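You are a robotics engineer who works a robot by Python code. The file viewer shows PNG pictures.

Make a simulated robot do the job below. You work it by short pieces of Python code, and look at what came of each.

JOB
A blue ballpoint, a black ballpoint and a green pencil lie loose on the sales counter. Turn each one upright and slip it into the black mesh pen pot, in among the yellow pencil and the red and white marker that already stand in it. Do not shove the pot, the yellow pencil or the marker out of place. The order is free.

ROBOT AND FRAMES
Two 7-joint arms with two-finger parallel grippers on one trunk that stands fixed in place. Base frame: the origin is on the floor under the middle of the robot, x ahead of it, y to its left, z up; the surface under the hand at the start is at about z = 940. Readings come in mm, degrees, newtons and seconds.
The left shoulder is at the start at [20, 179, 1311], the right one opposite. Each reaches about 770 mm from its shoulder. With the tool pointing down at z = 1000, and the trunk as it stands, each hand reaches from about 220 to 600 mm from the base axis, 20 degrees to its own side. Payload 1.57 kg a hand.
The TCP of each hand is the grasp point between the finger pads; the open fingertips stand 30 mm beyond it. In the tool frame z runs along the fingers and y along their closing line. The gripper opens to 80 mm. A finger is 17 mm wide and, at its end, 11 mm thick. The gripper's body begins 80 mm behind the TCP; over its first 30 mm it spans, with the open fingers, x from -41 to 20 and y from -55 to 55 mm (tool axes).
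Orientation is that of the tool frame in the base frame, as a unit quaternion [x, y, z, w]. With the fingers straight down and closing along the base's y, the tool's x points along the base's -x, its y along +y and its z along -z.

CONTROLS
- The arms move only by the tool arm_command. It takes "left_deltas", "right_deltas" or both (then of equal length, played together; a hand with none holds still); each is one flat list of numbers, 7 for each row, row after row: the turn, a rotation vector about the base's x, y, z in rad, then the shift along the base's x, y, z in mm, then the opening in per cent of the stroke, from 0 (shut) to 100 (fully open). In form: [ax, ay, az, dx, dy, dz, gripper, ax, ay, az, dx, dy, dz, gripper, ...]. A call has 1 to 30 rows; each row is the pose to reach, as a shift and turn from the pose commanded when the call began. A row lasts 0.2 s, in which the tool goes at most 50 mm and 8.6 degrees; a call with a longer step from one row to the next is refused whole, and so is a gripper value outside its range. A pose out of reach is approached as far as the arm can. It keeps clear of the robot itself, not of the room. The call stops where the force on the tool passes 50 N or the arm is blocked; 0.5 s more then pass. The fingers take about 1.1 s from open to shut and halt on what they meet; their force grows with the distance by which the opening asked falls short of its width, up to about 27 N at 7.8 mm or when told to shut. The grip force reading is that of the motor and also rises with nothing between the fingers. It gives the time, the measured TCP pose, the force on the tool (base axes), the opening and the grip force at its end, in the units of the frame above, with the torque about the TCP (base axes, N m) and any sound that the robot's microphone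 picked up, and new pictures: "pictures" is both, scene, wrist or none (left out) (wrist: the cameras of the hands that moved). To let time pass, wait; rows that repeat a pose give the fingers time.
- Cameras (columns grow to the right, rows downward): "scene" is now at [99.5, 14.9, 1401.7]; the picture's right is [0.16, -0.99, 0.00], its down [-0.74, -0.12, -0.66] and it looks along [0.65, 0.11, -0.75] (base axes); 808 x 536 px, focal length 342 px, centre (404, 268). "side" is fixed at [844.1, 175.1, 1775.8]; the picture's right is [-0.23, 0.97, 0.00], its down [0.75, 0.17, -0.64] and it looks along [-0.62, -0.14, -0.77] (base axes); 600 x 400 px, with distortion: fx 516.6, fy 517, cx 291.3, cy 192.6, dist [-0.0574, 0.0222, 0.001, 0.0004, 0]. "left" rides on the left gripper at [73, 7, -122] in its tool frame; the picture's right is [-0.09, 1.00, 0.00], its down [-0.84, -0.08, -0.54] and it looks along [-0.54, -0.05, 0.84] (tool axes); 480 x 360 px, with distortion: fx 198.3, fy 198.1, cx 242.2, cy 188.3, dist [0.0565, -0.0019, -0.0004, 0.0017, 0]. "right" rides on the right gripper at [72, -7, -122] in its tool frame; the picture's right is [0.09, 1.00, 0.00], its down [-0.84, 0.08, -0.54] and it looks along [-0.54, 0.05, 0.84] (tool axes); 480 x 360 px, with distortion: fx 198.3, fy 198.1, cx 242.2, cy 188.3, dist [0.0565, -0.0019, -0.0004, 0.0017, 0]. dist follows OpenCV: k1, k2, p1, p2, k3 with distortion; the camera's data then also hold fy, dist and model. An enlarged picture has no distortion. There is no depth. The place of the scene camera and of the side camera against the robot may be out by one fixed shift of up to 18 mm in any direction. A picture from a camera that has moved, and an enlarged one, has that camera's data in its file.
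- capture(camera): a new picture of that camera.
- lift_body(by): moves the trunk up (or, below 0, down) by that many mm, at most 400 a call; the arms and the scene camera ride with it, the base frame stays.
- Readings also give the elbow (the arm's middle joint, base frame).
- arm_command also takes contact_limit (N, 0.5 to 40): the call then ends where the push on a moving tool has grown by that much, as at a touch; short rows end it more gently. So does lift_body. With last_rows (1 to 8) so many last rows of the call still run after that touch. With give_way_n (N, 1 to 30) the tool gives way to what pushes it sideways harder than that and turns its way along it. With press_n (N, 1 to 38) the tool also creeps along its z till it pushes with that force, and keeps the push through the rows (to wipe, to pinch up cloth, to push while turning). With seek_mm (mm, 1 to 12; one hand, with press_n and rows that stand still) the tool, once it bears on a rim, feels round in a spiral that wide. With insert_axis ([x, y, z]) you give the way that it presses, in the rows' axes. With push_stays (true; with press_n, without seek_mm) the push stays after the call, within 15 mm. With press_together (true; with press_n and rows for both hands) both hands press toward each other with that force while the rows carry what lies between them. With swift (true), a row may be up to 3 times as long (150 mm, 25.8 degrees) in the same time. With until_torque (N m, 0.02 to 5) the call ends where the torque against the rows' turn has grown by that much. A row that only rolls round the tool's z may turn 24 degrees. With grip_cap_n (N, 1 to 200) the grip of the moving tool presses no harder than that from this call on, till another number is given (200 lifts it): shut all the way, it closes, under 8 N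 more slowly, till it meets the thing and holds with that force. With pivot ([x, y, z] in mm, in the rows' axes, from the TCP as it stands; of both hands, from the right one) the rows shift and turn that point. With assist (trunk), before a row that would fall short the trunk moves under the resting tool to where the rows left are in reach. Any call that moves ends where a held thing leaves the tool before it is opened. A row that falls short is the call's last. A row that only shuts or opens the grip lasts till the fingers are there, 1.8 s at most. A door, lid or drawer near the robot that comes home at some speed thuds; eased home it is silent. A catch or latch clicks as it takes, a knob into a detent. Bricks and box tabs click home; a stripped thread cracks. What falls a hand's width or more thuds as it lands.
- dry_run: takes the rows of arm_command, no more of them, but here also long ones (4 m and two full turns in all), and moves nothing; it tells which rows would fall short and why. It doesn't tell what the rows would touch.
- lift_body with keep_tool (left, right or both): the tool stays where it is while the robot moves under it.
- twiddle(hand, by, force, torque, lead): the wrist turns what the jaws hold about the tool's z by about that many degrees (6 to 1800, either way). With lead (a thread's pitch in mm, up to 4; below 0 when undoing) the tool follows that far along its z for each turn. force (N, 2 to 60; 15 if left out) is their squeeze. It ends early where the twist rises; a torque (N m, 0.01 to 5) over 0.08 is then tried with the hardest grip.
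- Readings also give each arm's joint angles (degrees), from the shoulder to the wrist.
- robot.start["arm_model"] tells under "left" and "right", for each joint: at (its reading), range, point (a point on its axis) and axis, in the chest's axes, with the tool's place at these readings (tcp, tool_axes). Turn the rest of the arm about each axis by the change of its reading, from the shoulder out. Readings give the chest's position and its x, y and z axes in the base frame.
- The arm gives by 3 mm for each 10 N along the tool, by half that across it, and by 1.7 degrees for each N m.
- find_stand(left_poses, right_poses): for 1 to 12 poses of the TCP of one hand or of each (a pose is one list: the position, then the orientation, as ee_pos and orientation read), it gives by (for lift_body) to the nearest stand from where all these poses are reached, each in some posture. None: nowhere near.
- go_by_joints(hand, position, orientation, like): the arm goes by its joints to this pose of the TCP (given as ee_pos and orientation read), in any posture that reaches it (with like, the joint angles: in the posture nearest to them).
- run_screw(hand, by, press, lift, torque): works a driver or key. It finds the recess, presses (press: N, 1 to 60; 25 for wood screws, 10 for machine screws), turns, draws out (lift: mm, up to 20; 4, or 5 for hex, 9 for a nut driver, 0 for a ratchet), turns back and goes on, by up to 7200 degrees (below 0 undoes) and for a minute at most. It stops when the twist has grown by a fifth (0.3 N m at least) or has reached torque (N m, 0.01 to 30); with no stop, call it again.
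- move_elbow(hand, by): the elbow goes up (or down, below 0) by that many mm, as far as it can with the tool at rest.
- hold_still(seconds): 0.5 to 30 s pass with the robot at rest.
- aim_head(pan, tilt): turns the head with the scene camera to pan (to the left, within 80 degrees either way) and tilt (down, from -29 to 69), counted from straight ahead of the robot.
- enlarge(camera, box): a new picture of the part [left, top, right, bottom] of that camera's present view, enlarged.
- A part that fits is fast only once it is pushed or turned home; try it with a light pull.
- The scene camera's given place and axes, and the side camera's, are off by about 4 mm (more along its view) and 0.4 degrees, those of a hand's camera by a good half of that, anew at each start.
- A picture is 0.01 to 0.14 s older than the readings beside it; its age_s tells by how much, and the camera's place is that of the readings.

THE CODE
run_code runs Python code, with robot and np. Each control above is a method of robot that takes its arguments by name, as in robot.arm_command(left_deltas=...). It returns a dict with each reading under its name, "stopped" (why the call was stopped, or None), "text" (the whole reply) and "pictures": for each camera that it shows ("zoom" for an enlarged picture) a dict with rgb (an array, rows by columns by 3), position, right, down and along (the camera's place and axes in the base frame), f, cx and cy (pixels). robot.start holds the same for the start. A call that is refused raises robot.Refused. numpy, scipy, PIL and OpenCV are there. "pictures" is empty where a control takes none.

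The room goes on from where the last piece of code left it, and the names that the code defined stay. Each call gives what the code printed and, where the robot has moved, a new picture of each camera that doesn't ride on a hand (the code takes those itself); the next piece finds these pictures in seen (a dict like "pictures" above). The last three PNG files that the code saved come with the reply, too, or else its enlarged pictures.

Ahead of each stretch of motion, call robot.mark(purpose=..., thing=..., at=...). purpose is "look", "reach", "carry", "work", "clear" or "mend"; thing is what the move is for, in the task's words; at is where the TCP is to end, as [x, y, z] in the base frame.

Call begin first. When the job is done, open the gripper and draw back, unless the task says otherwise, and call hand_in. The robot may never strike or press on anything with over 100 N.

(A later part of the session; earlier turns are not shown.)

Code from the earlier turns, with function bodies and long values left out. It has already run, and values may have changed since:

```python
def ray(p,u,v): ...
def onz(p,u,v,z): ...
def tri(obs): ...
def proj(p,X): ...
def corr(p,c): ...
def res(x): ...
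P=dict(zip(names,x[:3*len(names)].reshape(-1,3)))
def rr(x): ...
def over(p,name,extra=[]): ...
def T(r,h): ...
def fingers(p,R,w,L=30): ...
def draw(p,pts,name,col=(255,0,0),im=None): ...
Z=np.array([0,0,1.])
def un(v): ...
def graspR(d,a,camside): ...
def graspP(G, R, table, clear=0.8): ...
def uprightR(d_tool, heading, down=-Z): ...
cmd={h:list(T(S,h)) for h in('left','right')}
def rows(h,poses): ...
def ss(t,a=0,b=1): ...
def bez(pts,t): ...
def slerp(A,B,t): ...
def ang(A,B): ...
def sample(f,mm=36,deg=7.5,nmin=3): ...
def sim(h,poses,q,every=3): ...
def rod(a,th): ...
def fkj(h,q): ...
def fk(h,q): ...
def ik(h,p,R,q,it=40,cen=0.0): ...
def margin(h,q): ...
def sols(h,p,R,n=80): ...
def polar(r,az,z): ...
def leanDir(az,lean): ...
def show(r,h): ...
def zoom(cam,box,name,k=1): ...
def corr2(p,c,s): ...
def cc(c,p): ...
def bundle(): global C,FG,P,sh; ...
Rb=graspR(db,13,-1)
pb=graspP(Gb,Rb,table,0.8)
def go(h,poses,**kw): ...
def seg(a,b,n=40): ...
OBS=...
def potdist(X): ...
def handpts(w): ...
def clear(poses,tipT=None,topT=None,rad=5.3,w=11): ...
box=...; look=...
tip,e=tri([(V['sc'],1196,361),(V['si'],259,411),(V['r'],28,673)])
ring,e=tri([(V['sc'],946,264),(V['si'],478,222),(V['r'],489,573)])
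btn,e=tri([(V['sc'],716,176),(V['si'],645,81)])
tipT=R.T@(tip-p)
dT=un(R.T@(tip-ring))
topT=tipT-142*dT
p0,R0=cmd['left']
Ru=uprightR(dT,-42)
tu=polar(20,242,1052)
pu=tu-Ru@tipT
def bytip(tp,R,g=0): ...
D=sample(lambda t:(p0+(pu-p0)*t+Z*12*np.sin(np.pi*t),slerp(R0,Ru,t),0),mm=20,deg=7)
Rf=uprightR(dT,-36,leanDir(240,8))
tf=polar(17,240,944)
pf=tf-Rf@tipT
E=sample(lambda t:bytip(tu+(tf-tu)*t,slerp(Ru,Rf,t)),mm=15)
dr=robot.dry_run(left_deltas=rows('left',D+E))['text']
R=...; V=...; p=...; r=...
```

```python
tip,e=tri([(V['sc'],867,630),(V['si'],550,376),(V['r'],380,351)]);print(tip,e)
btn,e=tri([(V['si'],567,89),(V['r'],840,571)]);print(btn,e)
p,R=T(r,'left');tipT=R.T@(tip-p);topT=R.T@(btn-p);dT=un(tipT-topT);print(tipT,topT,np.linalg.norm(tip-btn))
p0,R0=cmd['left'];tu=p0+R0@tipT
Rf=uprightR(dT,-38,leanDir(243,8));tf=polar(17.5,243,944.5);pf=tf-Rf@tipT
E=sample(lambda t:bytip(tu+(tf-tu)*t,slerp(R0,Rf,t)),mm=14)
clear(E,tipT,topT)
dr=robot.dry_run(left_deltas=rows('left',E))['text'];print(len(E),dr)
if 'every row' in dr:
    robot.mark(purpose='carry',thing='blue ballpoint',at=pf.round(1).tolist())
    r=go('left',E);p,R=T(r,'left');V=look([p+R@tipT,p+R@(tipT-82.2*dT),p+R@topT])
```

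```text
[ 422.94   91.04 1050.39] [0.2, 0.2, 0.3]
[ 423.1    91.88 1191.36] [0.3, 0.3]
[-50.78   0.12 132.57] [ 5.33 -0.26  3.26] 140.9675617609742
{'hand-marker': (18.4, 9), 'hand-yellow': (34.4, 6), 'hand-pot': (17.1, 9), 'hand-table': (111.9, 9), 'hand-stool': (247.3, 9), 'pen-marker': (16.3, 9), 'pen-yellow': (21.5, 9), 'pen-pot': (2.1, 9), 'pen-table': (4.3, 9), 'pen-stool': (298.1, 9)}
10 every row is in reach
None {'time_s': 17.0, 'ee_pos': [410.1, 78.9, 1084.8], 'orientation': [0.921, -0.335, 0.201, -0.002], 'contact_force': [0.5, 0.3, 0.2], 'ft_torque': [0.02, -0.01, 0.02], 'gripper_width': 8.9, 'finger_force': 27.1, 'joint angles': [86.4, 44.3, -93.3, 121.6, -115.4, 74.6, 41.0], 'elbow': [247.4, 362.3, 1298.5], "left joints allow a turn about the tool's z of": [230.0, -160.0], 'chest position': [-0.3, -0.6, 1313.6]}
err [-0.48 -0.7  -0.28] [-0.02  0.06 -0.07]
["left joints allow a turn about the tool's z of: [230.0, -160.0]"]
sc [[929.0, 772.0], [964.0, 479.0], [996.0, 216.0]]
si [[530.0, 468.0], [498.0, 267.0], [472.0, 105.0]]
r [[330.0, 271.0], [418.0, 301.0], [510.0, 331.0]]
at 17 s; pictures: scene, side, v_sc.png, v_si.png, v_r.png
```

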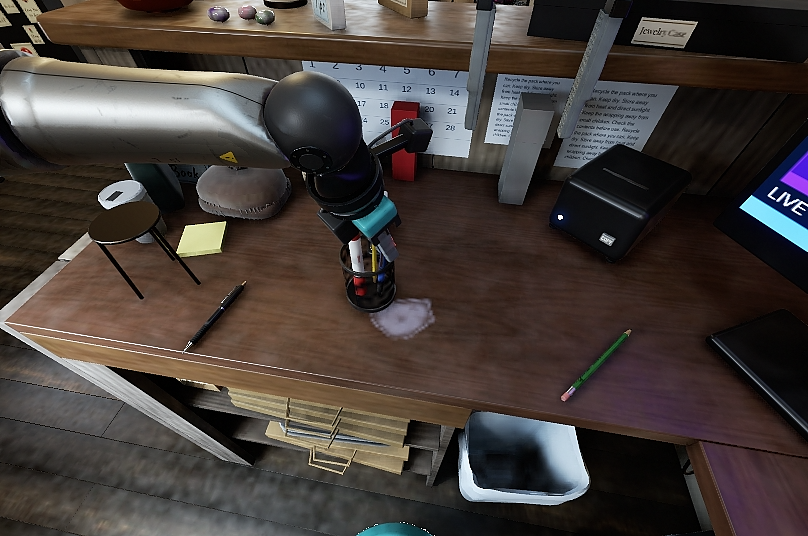

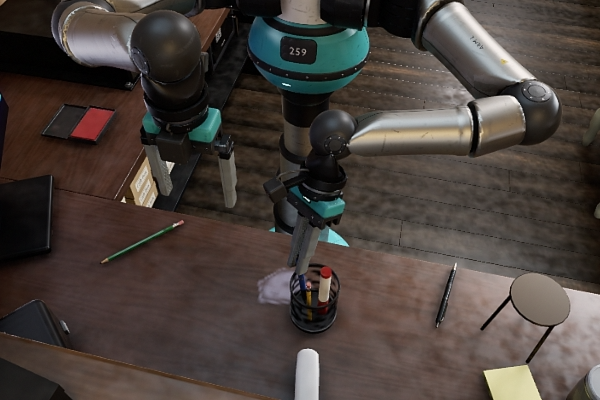

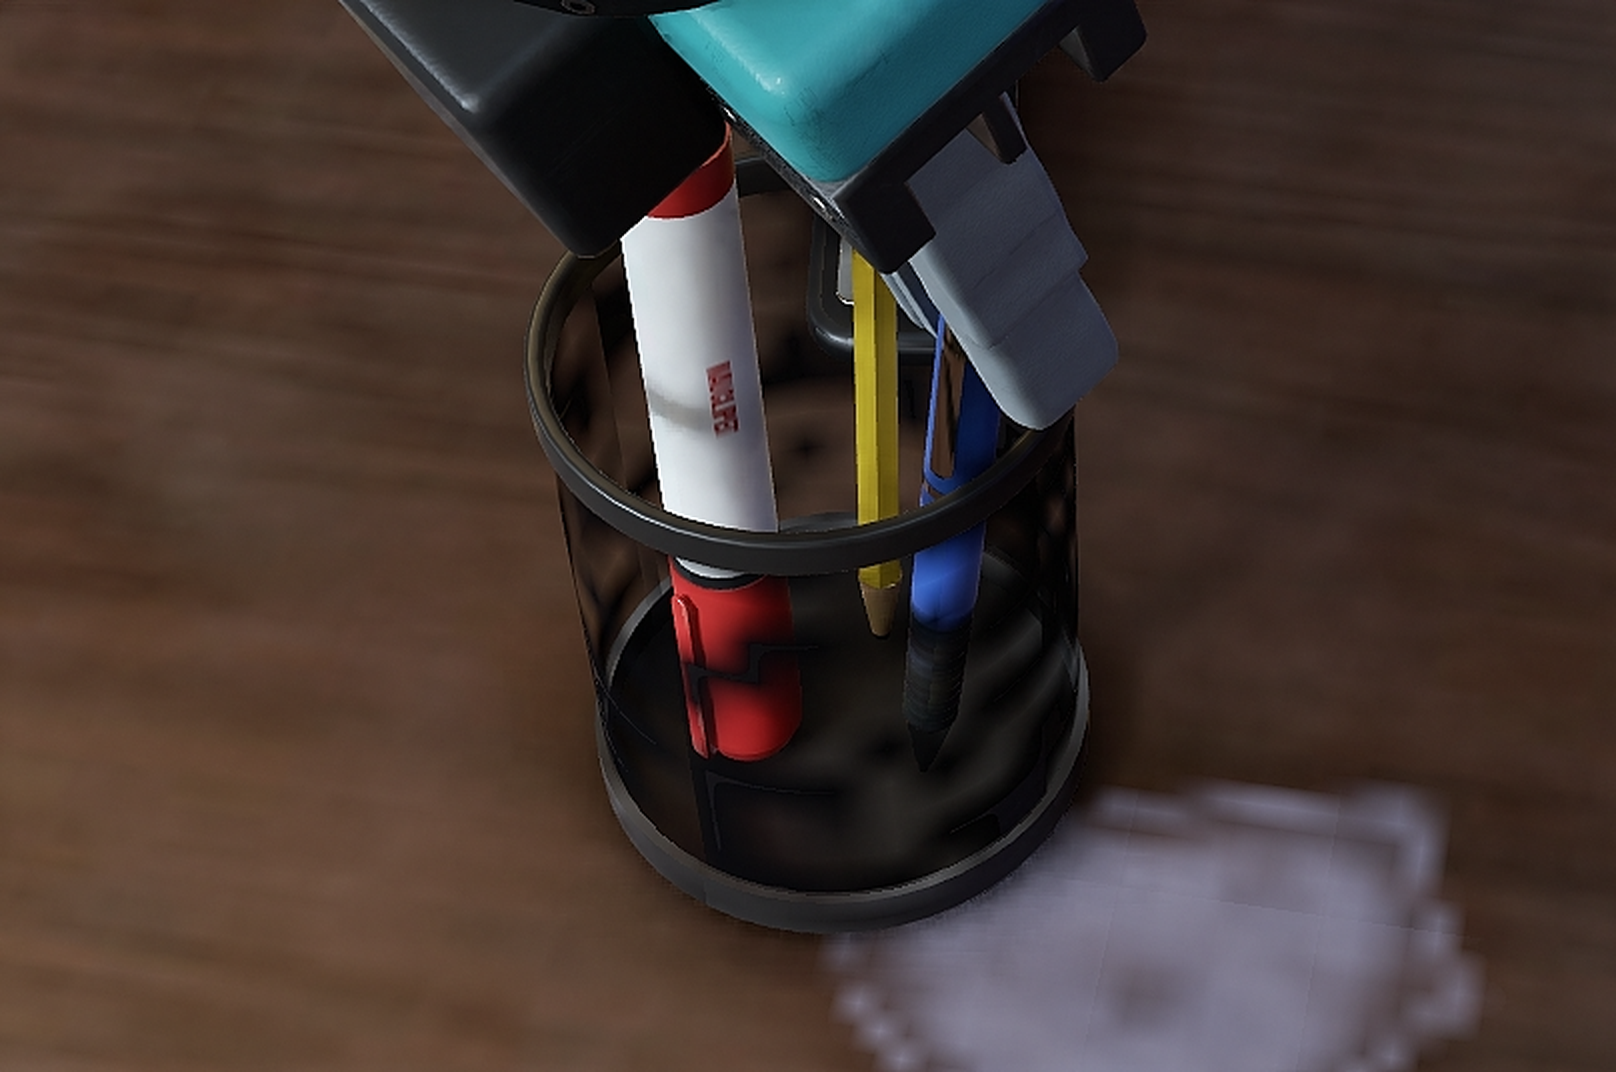

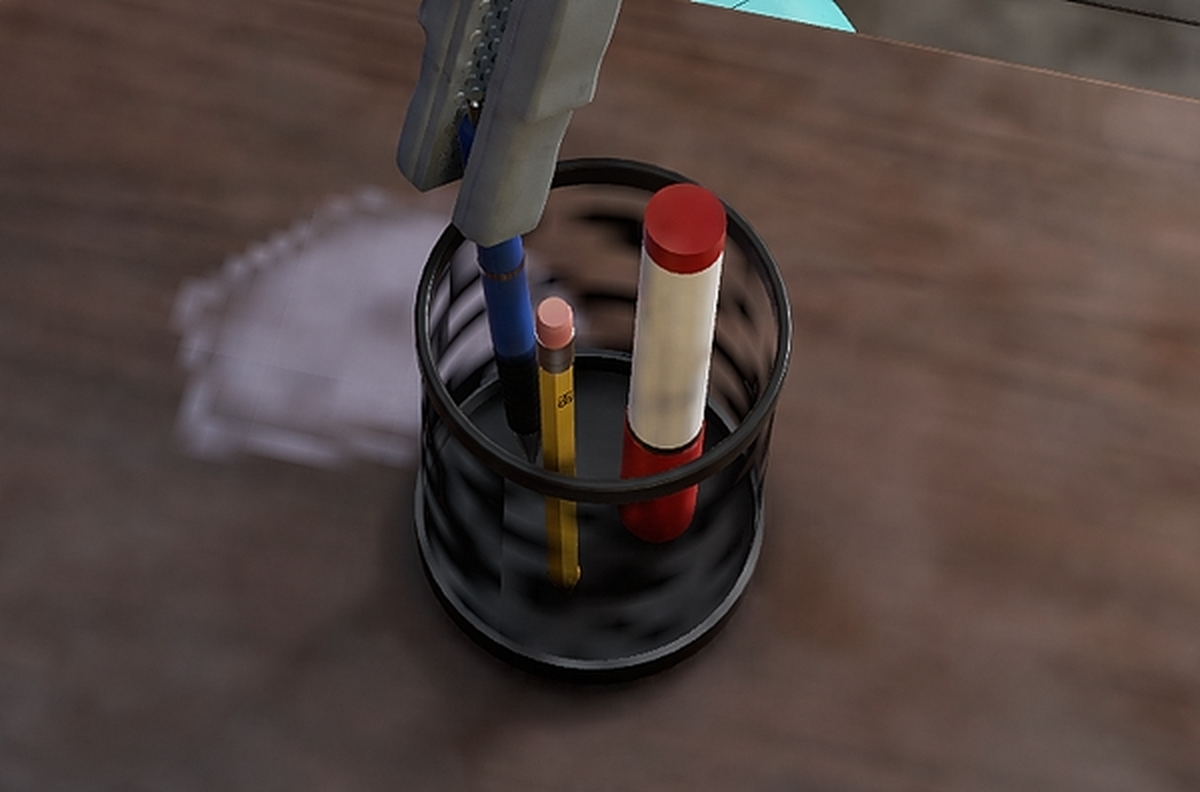

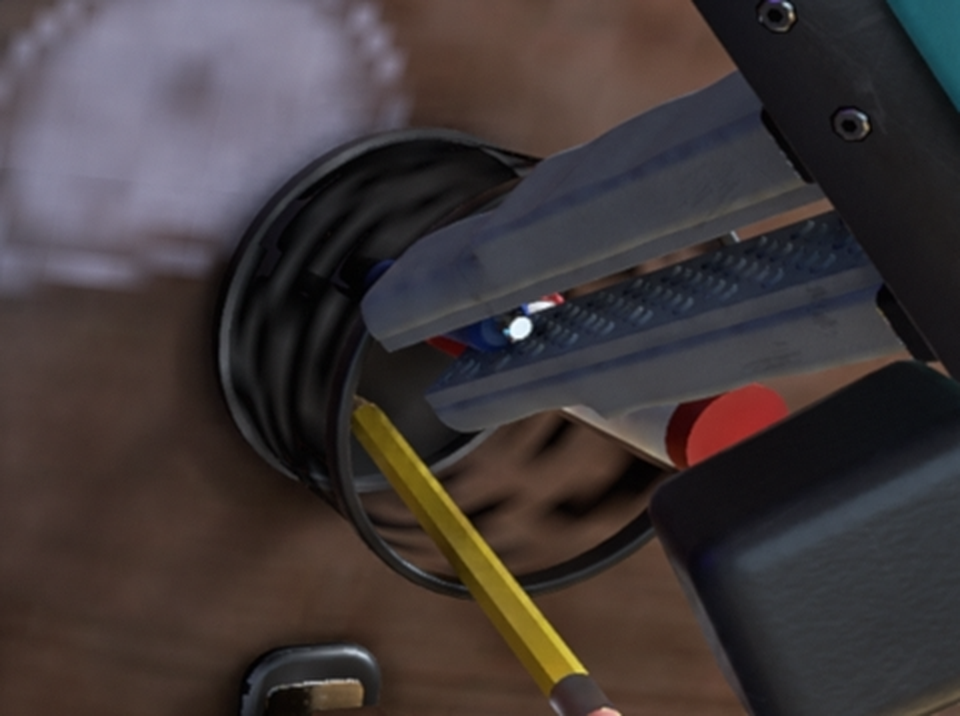

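```python
table=939.6
dk=un((P['black_tip']-P['black_btn'])*[1,1,0]);nk=np.cross(Z,dk);print('side away from clip',nk)
Gk=P['black_tip']-111*dk+4*nk
Rk=graspR(dk,14,-1);pk=graspP(Gk,Rk,table,0.6);prek=pk-45*Rk[:,2]
p0,R0=cmd['left'];up=p0+un(-R0[:,2]+Z)*50
A=[(p0,R0,28)]+sample(lambda t:(bez([p0,p0+un(-R0[:,2]+Z)*110,prek+[-25,-50,215],prek-70*Rk[:,2],prek],t),slerp(R0,Rk,ss(t,.15,.85)),28+10*ss(t,.3,.7)),mm=30)
OBS['blue']=(seg(p+R@tipT,p+R@topT,70),5.3)
clear(A)
dr=robot.dry_run(left_deltas=rows('left',A+[(pk,Rk,38)]))['text'];print(len(A),dr)
if 'every row' in dr:
    robot.mark(purpose='clear',thing='blue ballpoint',at=A[0][0].round(1).tolist())
    r=go('left',A[:1])
    V=look([p+R@tipT,p+R@topT],which=(('side','si'),('scene','sc')))
```

```text
side away from clip [-0.19 -0.98  0.  ]
{'hand-marker': (12.3, 2), 'hand-yellow': (29.2, 0), 'hand-blue': (0.8, 2), 'hand-pot': (17.1, 0), 'hand-table': (44.3, 15), 'hand-stool': (28.2, 15)}
16 every row is in reach
None {'time_s': 17.5, 'ee_pos': [409.9, 79.1, 1084.8], 'orientation': [0.921, -0.335, 0.201, -0.002], 'contact_force': [1.0, 0.4, 0.6], 'mean force': [0.05, -0.09, -0.26], 'ft_torque': [0.01, 0.0, 0.01], 'gripper_width': 22.8, 'finger_force': 0.0, 'joint angles': [86.4, 44.4, -93.3, 121.7, -115.5, 74.6, 40.9], 'elbow': [247.4, 362.3, 1298.5], "left joints allow a turn about the tool's z of": [230.0, -160.0], 'chest position': [-0.3, -0.4, 1313.6]}
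err [-0.68 -0.5  -0.28] [-0.02  0.06 -0.07]
["left joints allow a turn about the tool's z of: [230.0, -160.0]"]
si [[530.0, 468.0], [472.0, 105.0]]
sc [[929.0, 772.0], [997.0, 216.0]]
at 18 s; pictures: scene, side, v_si.png, v_sc.png
```

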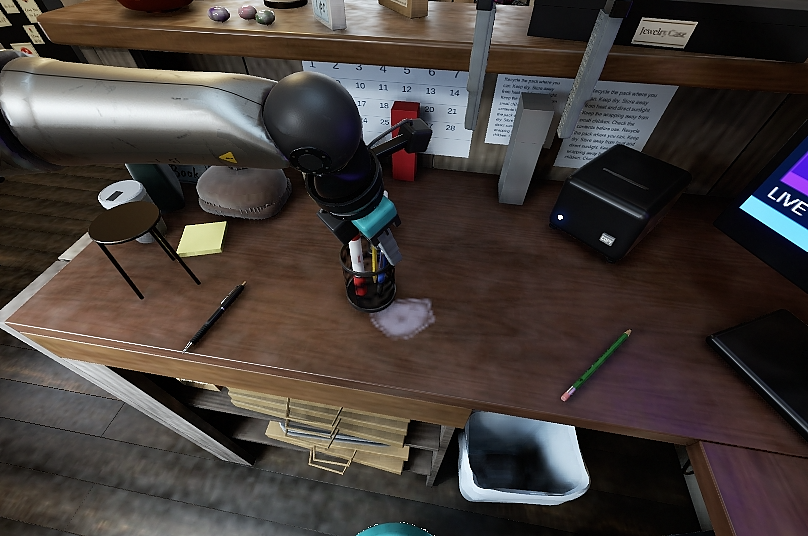

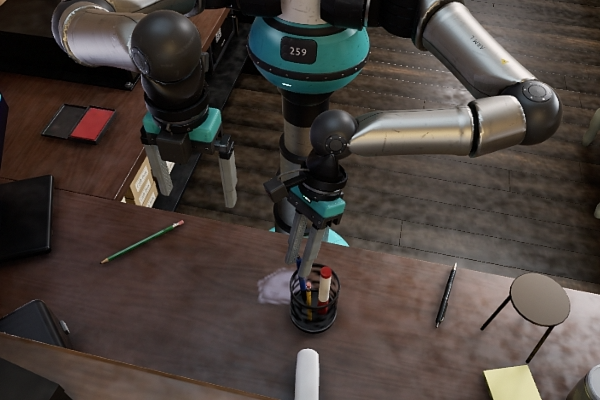

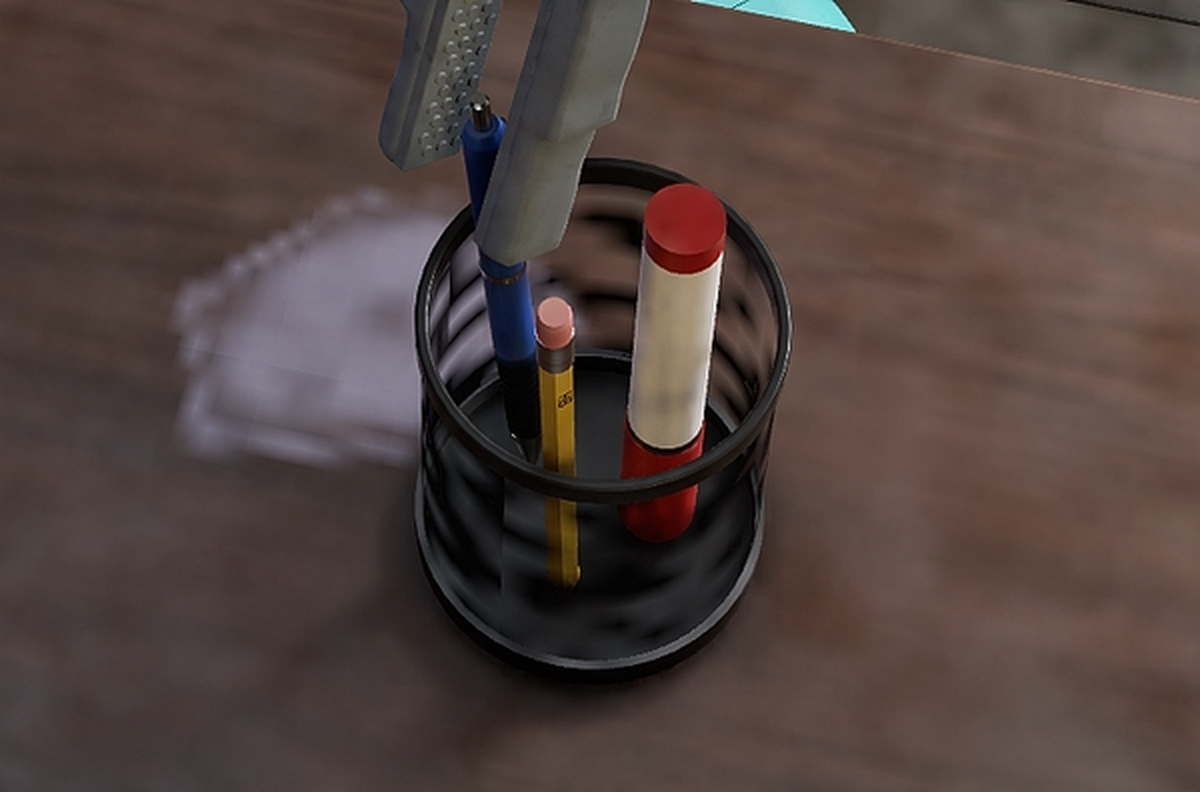

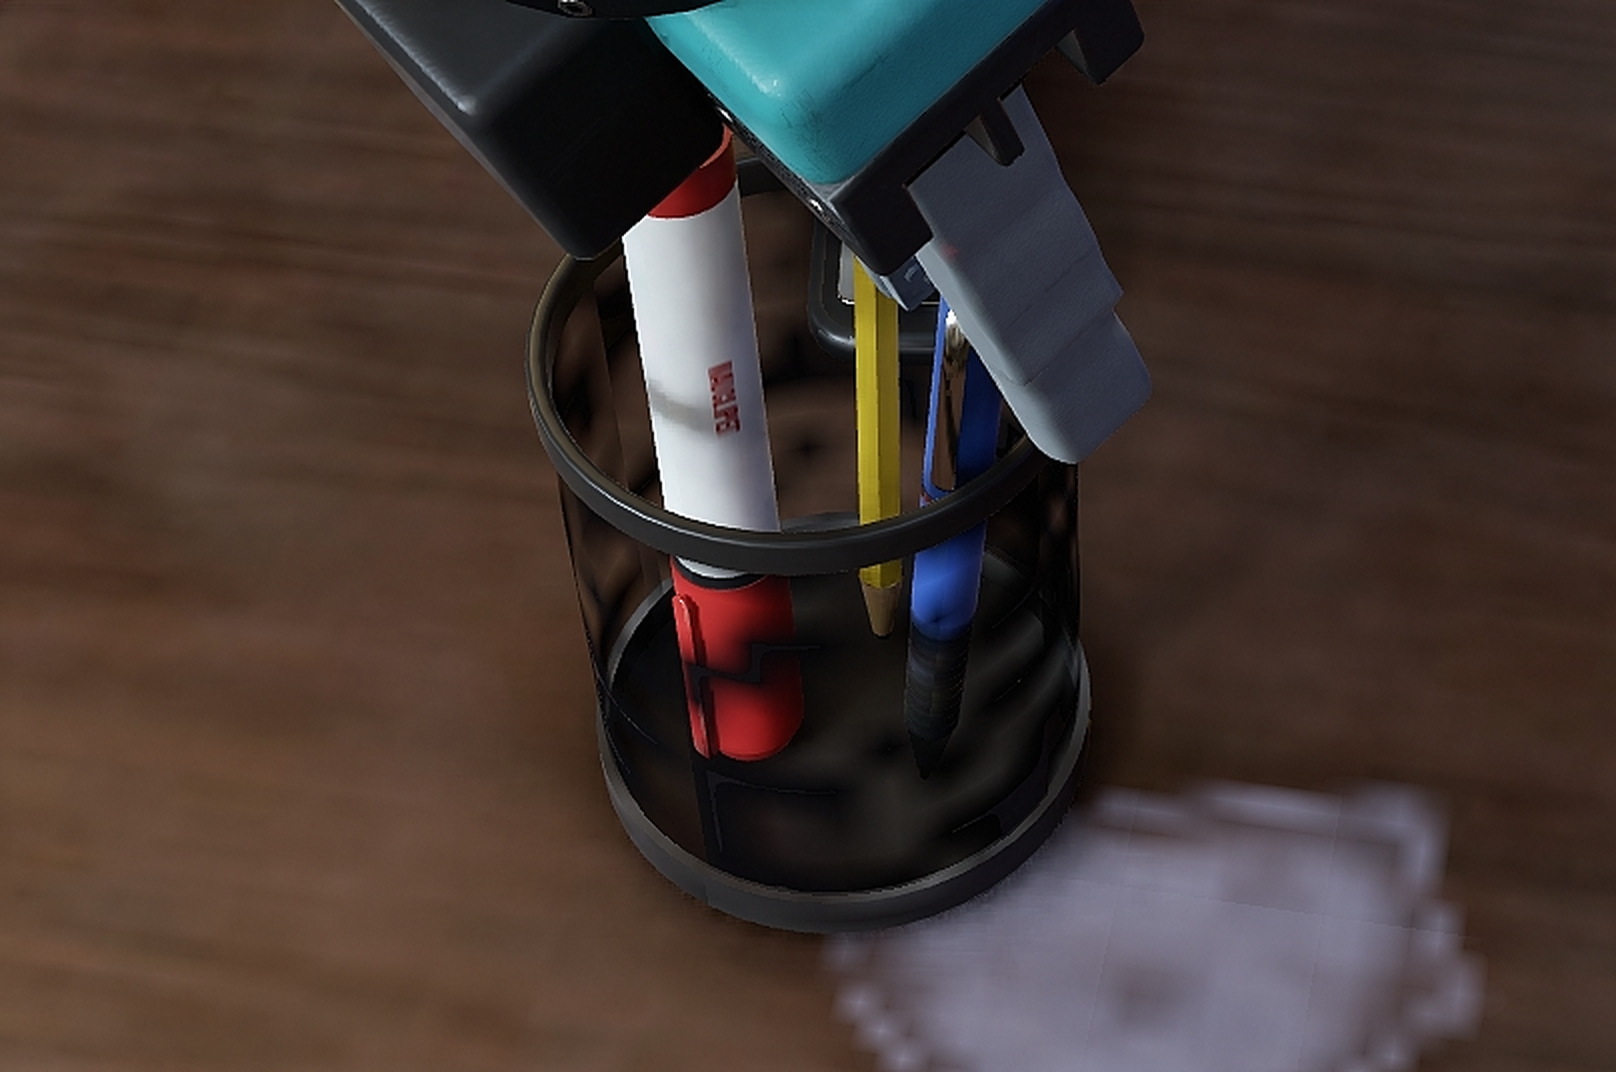

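```python
p0,R0=cmd['left'];bk=un(-R0[:,2]-R0@dT-0.25*R0[:,1]*np.sign(R0[1,1]))
A=sample(lambda t:(bez([p0,p0+bk*50,p0+bk*110,prek+[-25,-50,225],prek-70*Rk[:,2],prek],t),slerp(R0,Rk,ss(t,.2,.88)),28+10*ss(t,.3,.7)),mm=30)
clear(A)
dr=robot.dry_run(left_deltas=rows('left',A+[(pk,Rk,38)]))['text'];print(len(A),dr)
if 'every row' in dr:
    robot.mark(purpose='reach',thing='black ballpoint',at=pk.round(1).tolist())
    r=go('left',A)
    d1=zoom('left',[175,110,315,225],'d1',2)
    d2=zoom('scene',[170,250,270,360],'d2',1)
    d3=zoom('side',[415,255,475,335],'d3',2)
```

```text
{'hand-marker': (17.0, 0), 'hand-yellow': (33.2, 0), 'hand-blue': (5.1, 1), 'hand-pot': (26.9, 0), 'hand-table': (44.3, 14), 'hand-stool': (28.2, 14)}
15 every row is in reach
None {'time_s': 20.8, 'ee_pos': [402.0, 322.0, 1014.2], 'orientation': [0.987, -0.097, -0.124, -0.013], 'contact_force': [-0.2, 0.1, 0.4], 'ft_torque': [0.0, -0.01, 0.04], 'gripper_width': 29.6, 'finger_force': 0.2, 'joint angles': [83.4, 55.4, -98.0, 81.6, -88.1, 89.8, 14.9], 'elbow': [205.6, 403.8, 1284.8], "left joints allow a turn about the tool's z of": [180.0, -150.0], 'chest position': [0.4, -0.2, 1309.9]}
err [ 0.    1.09 -0.83] [0.15 0.31 0.  ]
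["left joints allow a turn about the tool's z of: [180.0, -150.0]"]
at 21 s; pictures: scene, side, d1.png, d2.png, d3.png
```

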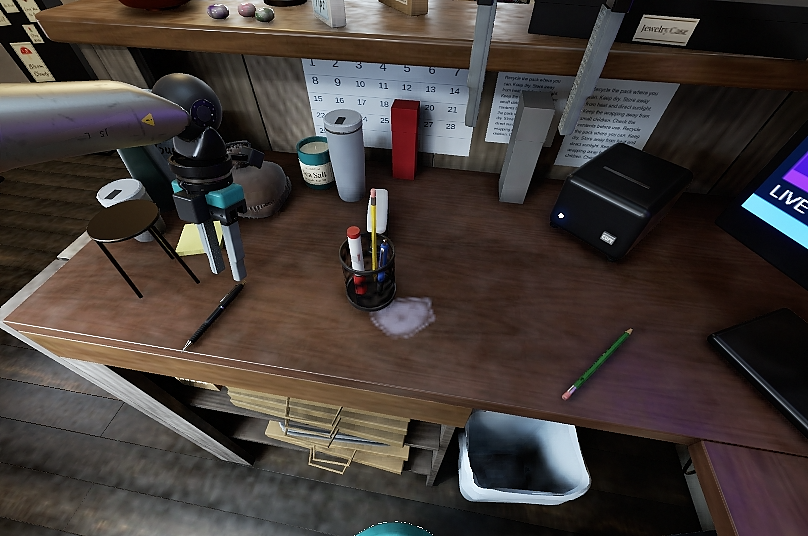

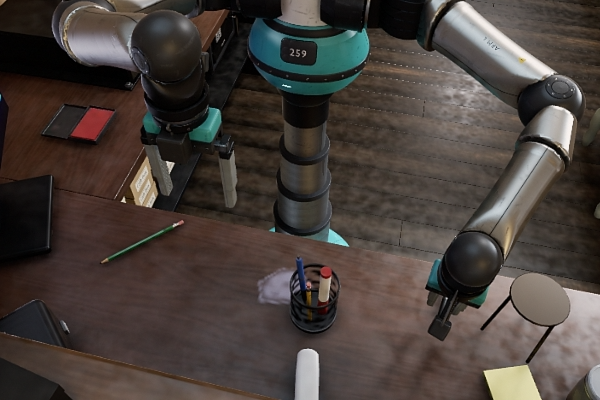

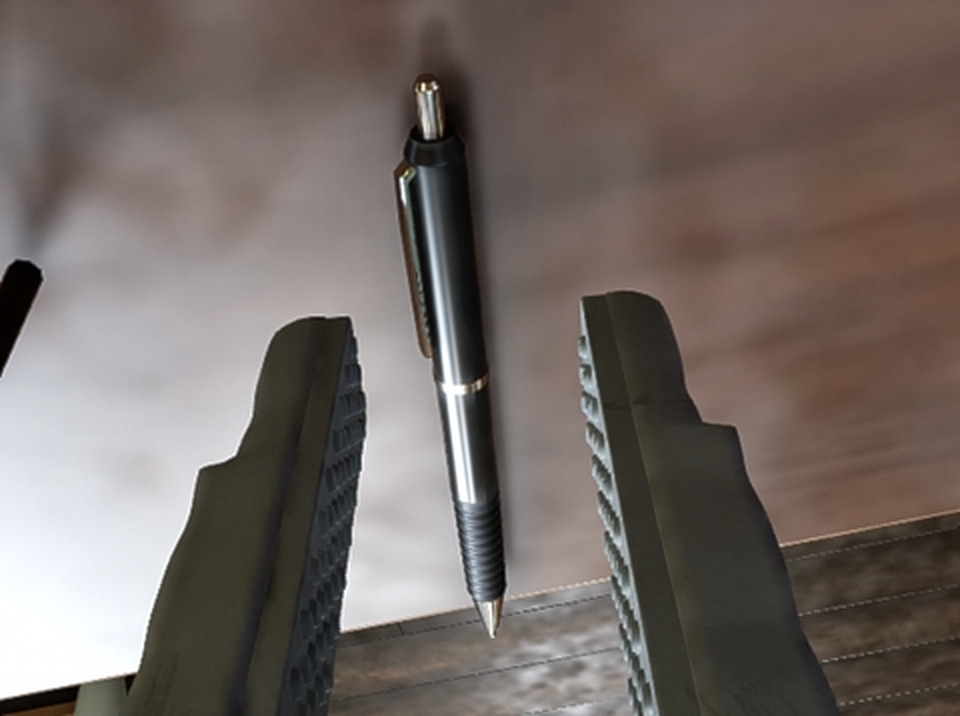

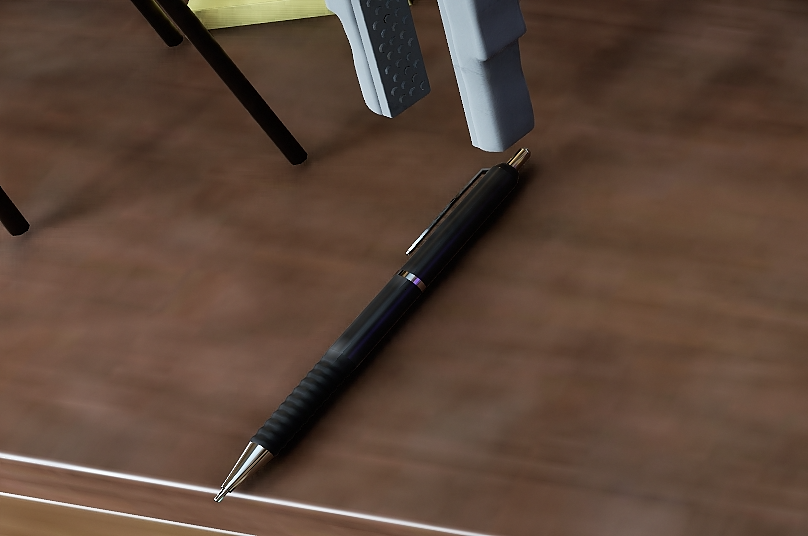

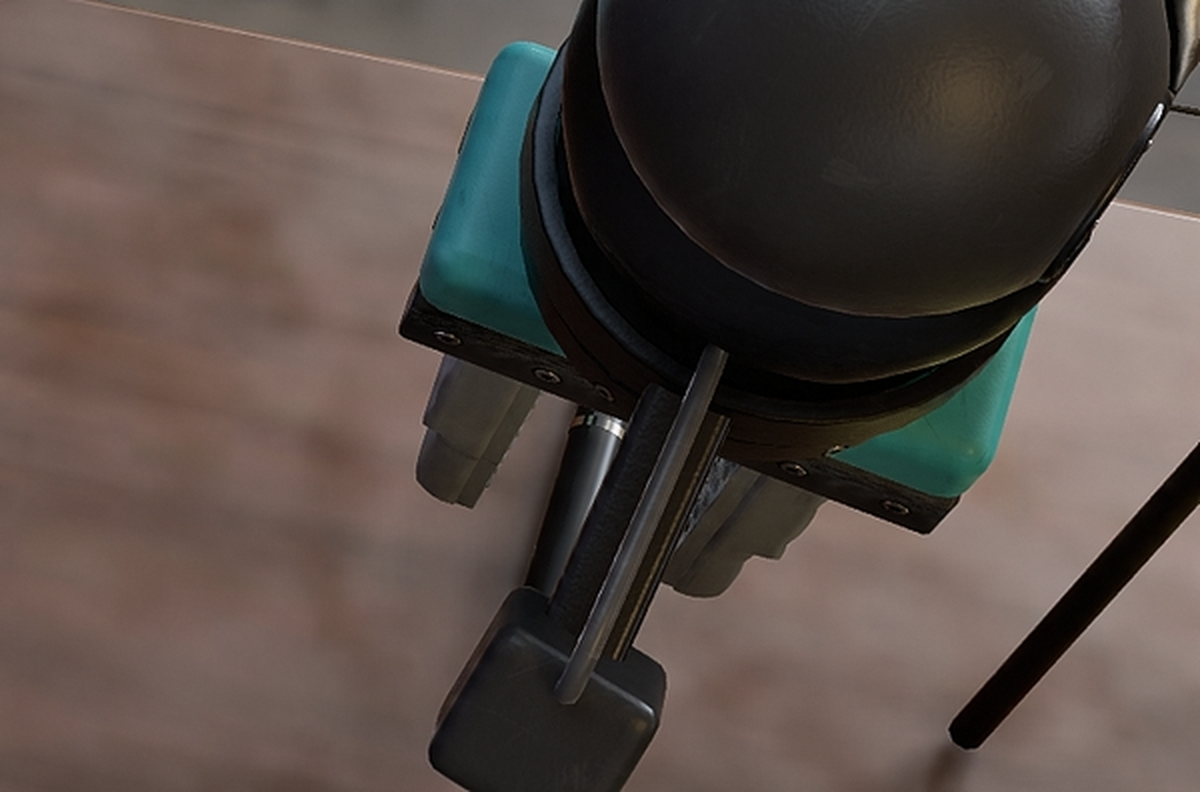

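```python
q=cc('l',d1);p,R=T(r,'left')
kb=onz(q,427,80,944.8);kt=onz(q,493,639,944.8);print(kb,kt,R.T@(kb-p),R.T@(kt-p),R.T@(P['black_btn']-p),R.T@(P['black_tip']-p))
lat=((kb*.78+kt*.22)-(P['black_btn']*.78+P['black_tip']*.22))@nk;print('lat',lat)
pk=graspP(Gk+nk*lat*.7+nk*.6,Rk,table,1.0)
p0,R0=cmd['left']
A=sample(lambda t:(p0+(pk-p0)*t,Rk,38),mm=12)
r=go('left',A);p,R=T(r,'left');print(R.T@(kb-p),R.T@(kt-p),'low',(p+R@[8,0,30])[2])
d4=zoom('left',[175,120,315,250],'d4',2)
```

```text
[412.69 322.23 944.8 ] [273.83 350.17 944.8 ] [27.29 -2.19 64.66] [-109.94   -2.54   99.72] [29.45 -2.82 64.23] [-107.86   -2.82   98.72]
lat 0.5482584657073518
None {'time_s': 22.4, 'ee_pos': [390.7, 322.1, 971.2], 'orientation': [0.988, -0.097, -0.123, -0.012], 'contact_force': [-0.9, -0.9, -0.2], 'ft_torque': [0.03, -0.01, 0.01], 'gripper_width': 29.6, 'finger_force': 0.0, 'joint angles': [78.3, 55.4, -99.1, 81.5, -90.2, 84.1, 15.2], 'elbow': [204.5, 405.6, 1266.3], "left joints allow a turn about the tool's z of": [180.0, -150.0], 'chest position': [0.4, -0.3, 1309.9]}
err [-0.43  0.03 -0.57] [0.03 0.19 0.02]
["left joints allow a turn about the tool's z of: [180.0, -150.0]"]
[27.36 -4.41 20.31] [-109.96   -4.81   55.04] low 940.1542358012282
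at 22 s; pictures: scene, side, d4.png
```

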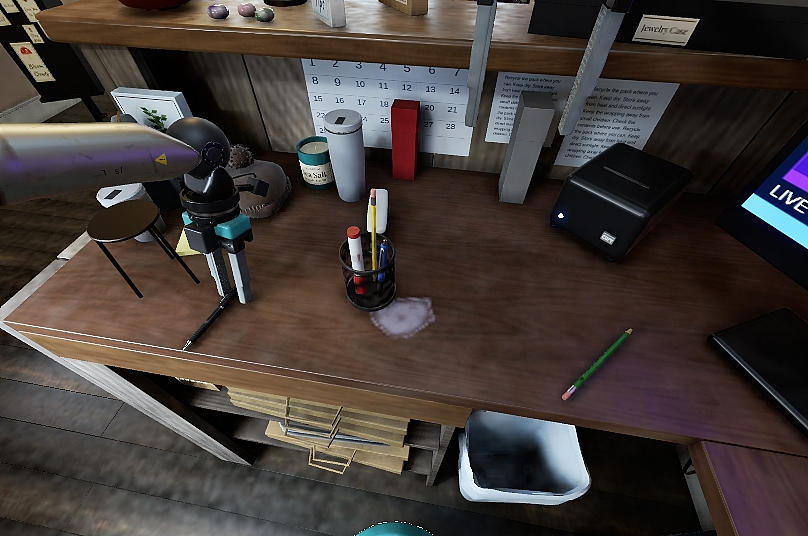

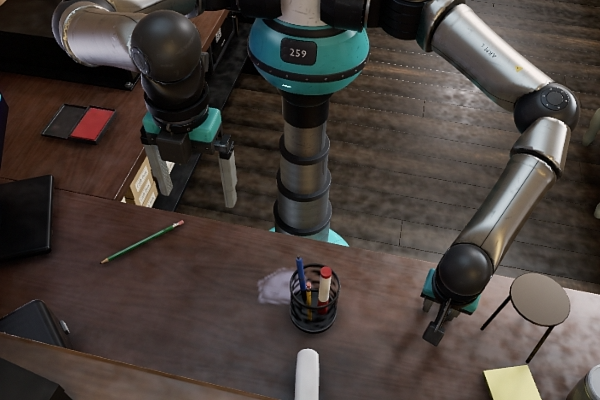

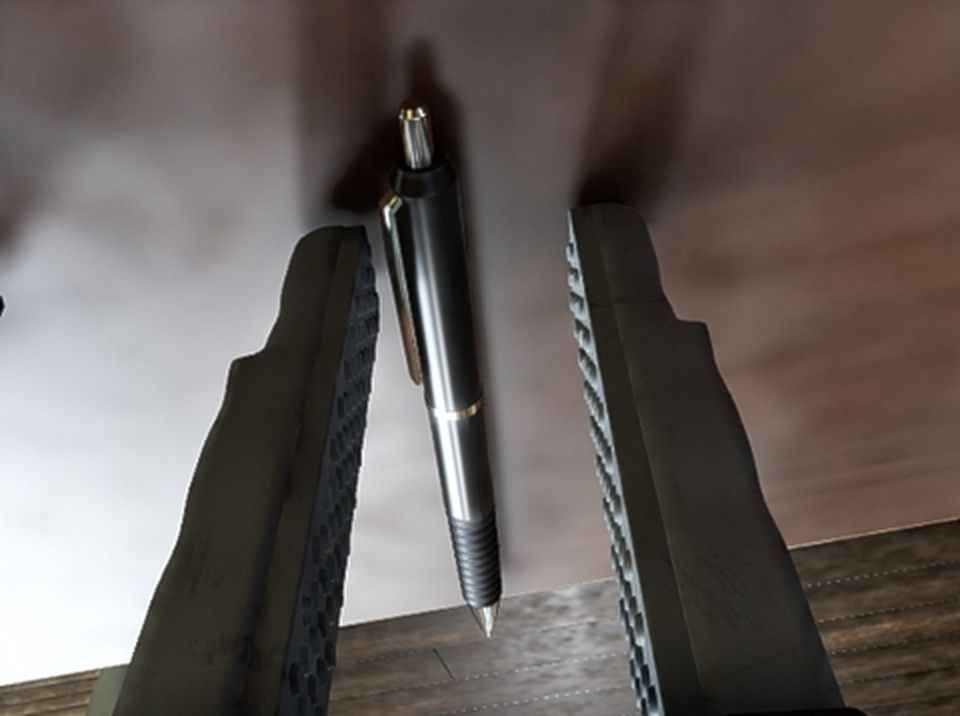

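```python
r=go('left',[(pk,Rk,0)])
d5=zoom('left',[175,120,315,250],'d5',2)
d6=zoom('scene',[170,260,270,360],'d6',1)
```

```text
None {'time_s': 23.2, 'ee_pos': [390.6, 322.3, 971.2], 'orientation': [0.988, -0.097, -0.123, -0.012], 'contact_force': [-0.2, 0.0, -0.5], 'mean force': [-0.26, 0.27, 0.32], 'ft_torque': [-0.02, 0.04, 0.0], 'gripper_width': 10.8, 'finger_force': 26.8, 'joint angles': [78.3, 55.4, -99.1, 81.5, -90.2, 84.1, 15.2], 'elbow': [206.7, 403.3, 1266.5], "left joints allow a turn about the tool's z of": [180.0, -150.0], 'chest position': [0.4, -0.3, 1309.9]}
err [-0.53  0.23 -0.57] [0.03 0.19 0.02]
["left joints allow a turn about the tool's z of: [180.0, -150.0]"]
at 23 s; pictures: scene, side, d5.png, d6.png
```

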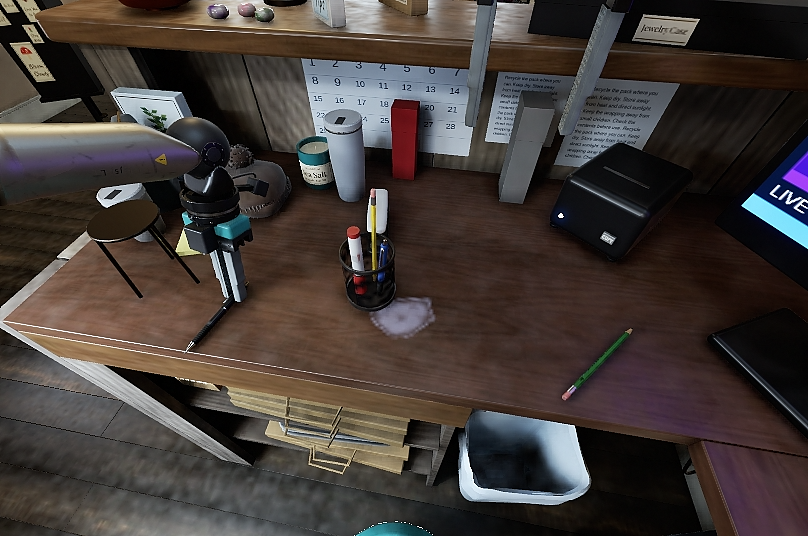

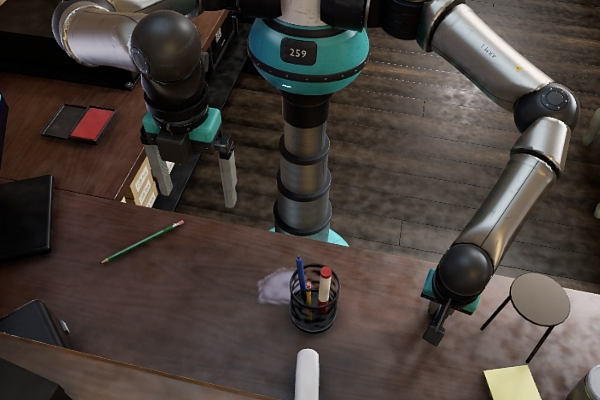

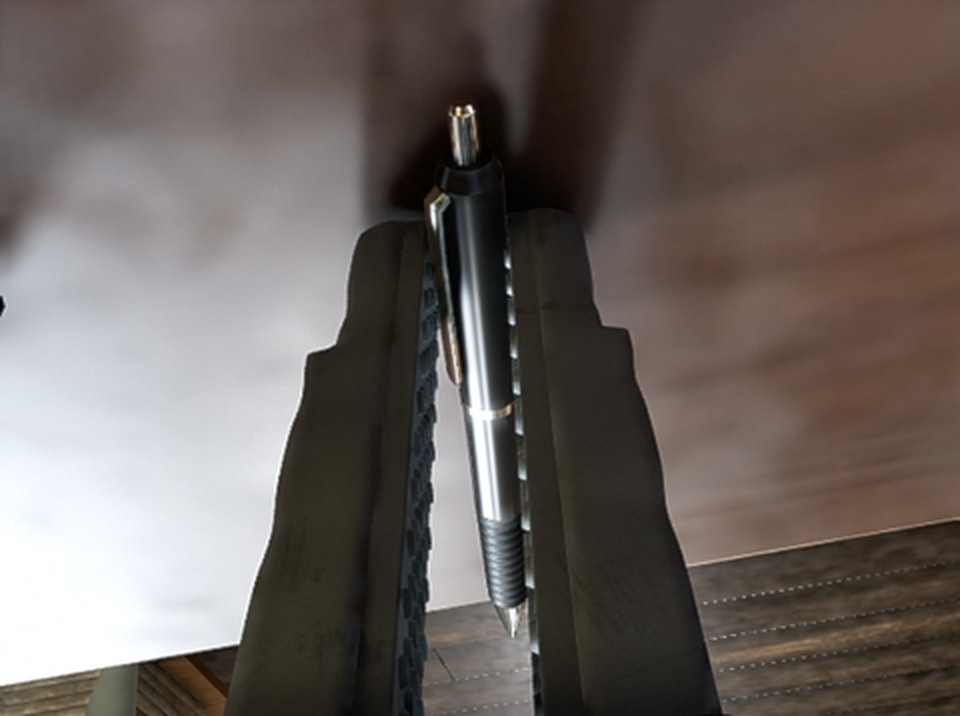

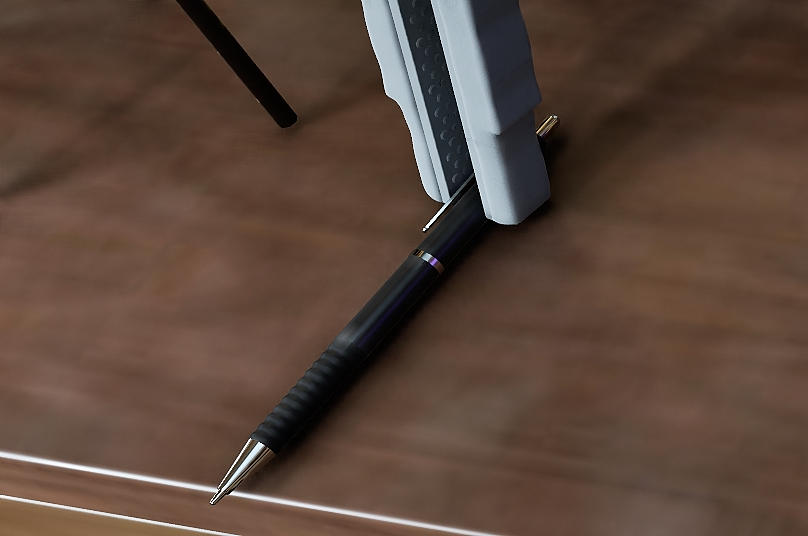

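```python
p,R=T(r,'left');tipT=R.T@(kt-p);topT=R.T@(kb-p);tipT[1]=topT[1]=0.7;dT=un(tipT-topT)
Ru=uprightR(dT,-45);Rm=slerp(Rk,Ru,0.42);pm=np.array([398,235,1150.])
D=sample(lambda t:(bez([pk,pk+[6,0,90],pm+[0,35,-45],pm],t),slerp(Rk,Rm,ss(t,.15,1)),0),mm=22,deg=6)
for p,R,g in D: print(p.round(0),(p+R@tipT).round(0))
clear(D,tipT,topT)
dr=robot.dry_run(left_deltas=rows('left',D))['text'];print(len(D),dr)
if 'every row' in dr:
    robot.mark(purpose='carry',thing='black ballpoint',at=pm.tolist())
    r=go('left',D);p,R=T(r,'left')
    V={}
    pts=[p+R@tipT,p+R@topT,p+R@[0,0,30]-Z*120]
    for cam,c in(('scene','sc'),('side','si')):
        V[c]=cc(c,zoom(cam,box(cam,c,pts,18),'v_'+c,2));print(proj(V[c],np.array(pts)).round(0).tolist())
    V['l']=cc('l',zoom('left',[175,90,315,250],'v_l',2))
```

```text
[392. 322. 978.] [274. 345. 952.]
[392. 321. 992.] [275. 344. 965.]
[ 394.  318. 1012.] [276. 341. 985.]
[ 395.  313. 1031.] [ 278.  337. 1002.]
[ 396.  306. 1050.] [ 281.  331. 1013.]
[ 396.  298. 1068.] [ 286.  323. 1021.]
[ 397.  289. 1082.] [ 291.  315. 1025.]
[ 397.  281. 1094.] [ 297.  307. 1028.]
[ 398.  271. 1106.] [ 304.  297. 1031.]
[ 398.  261. 1119.] [ 312.  285. 1035.]
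[ 398.  248. 1134.] [ 319.  271. 1043.]
[ 398.  239. 1145.] [ 321.  262. 1051.]
[ 398.  235. 1150.] [ 322.  258. 1056.]
{'hand-marker': (93.2, 12), 'hand-yellow': (121.6, 12), 'hand-blue': (135.8, 12), 'hand-pot': (106.3, 10), 'hand-table': (7.7, 0), 'hand-stool': (14.9, 0), 'pen-marker': (101.5, 12), 'pen-yellow': (118.6, 12), 'pen-blue': (145.3, 12), 'pen-pot': (112.5, 11), 'pen-table': (12.1, 0), 'pen-stool': (68.3, 0)}
13 every row is in reach
None {'time_s': 26.2, 'ee_pos': [398.2, 235.5, 1149.6], 'orientation': [0.956, -0.201, 0.188, 0.1], 'contact_force': [-1.5, -0.3, -0.3], 'ft_torque': [0.01, 0.02, -0.01], 'gripper_width': 10.5, 'finger_force': 26.9, 'joint angles': [90.7, 76.0, -84.6, 119.2, -88.2, 70.7, 19.9], 'elbow': [119.5, 456.8, 1316.1], "left joints allow a turn about the tool's z of": [190.0, -150.0], 'chest position': [-0.3, -0.5, 1311.8]}
err [ 0.2  0.5 -0.4] [ 0.1  -0.21 -0.01]
["left joints allow a turn about the tool's z of: [190.0, -150.0]"]
[[581.0, 939.0], [923.0, 138.0], [1043.0, 786.0]]
[[727.0, 158.0], [543.0, 332.0], [481.0, 640.0]]
at 26 s; pictures: scene, side, v_sc.png, v_si.png, v_l.png
```

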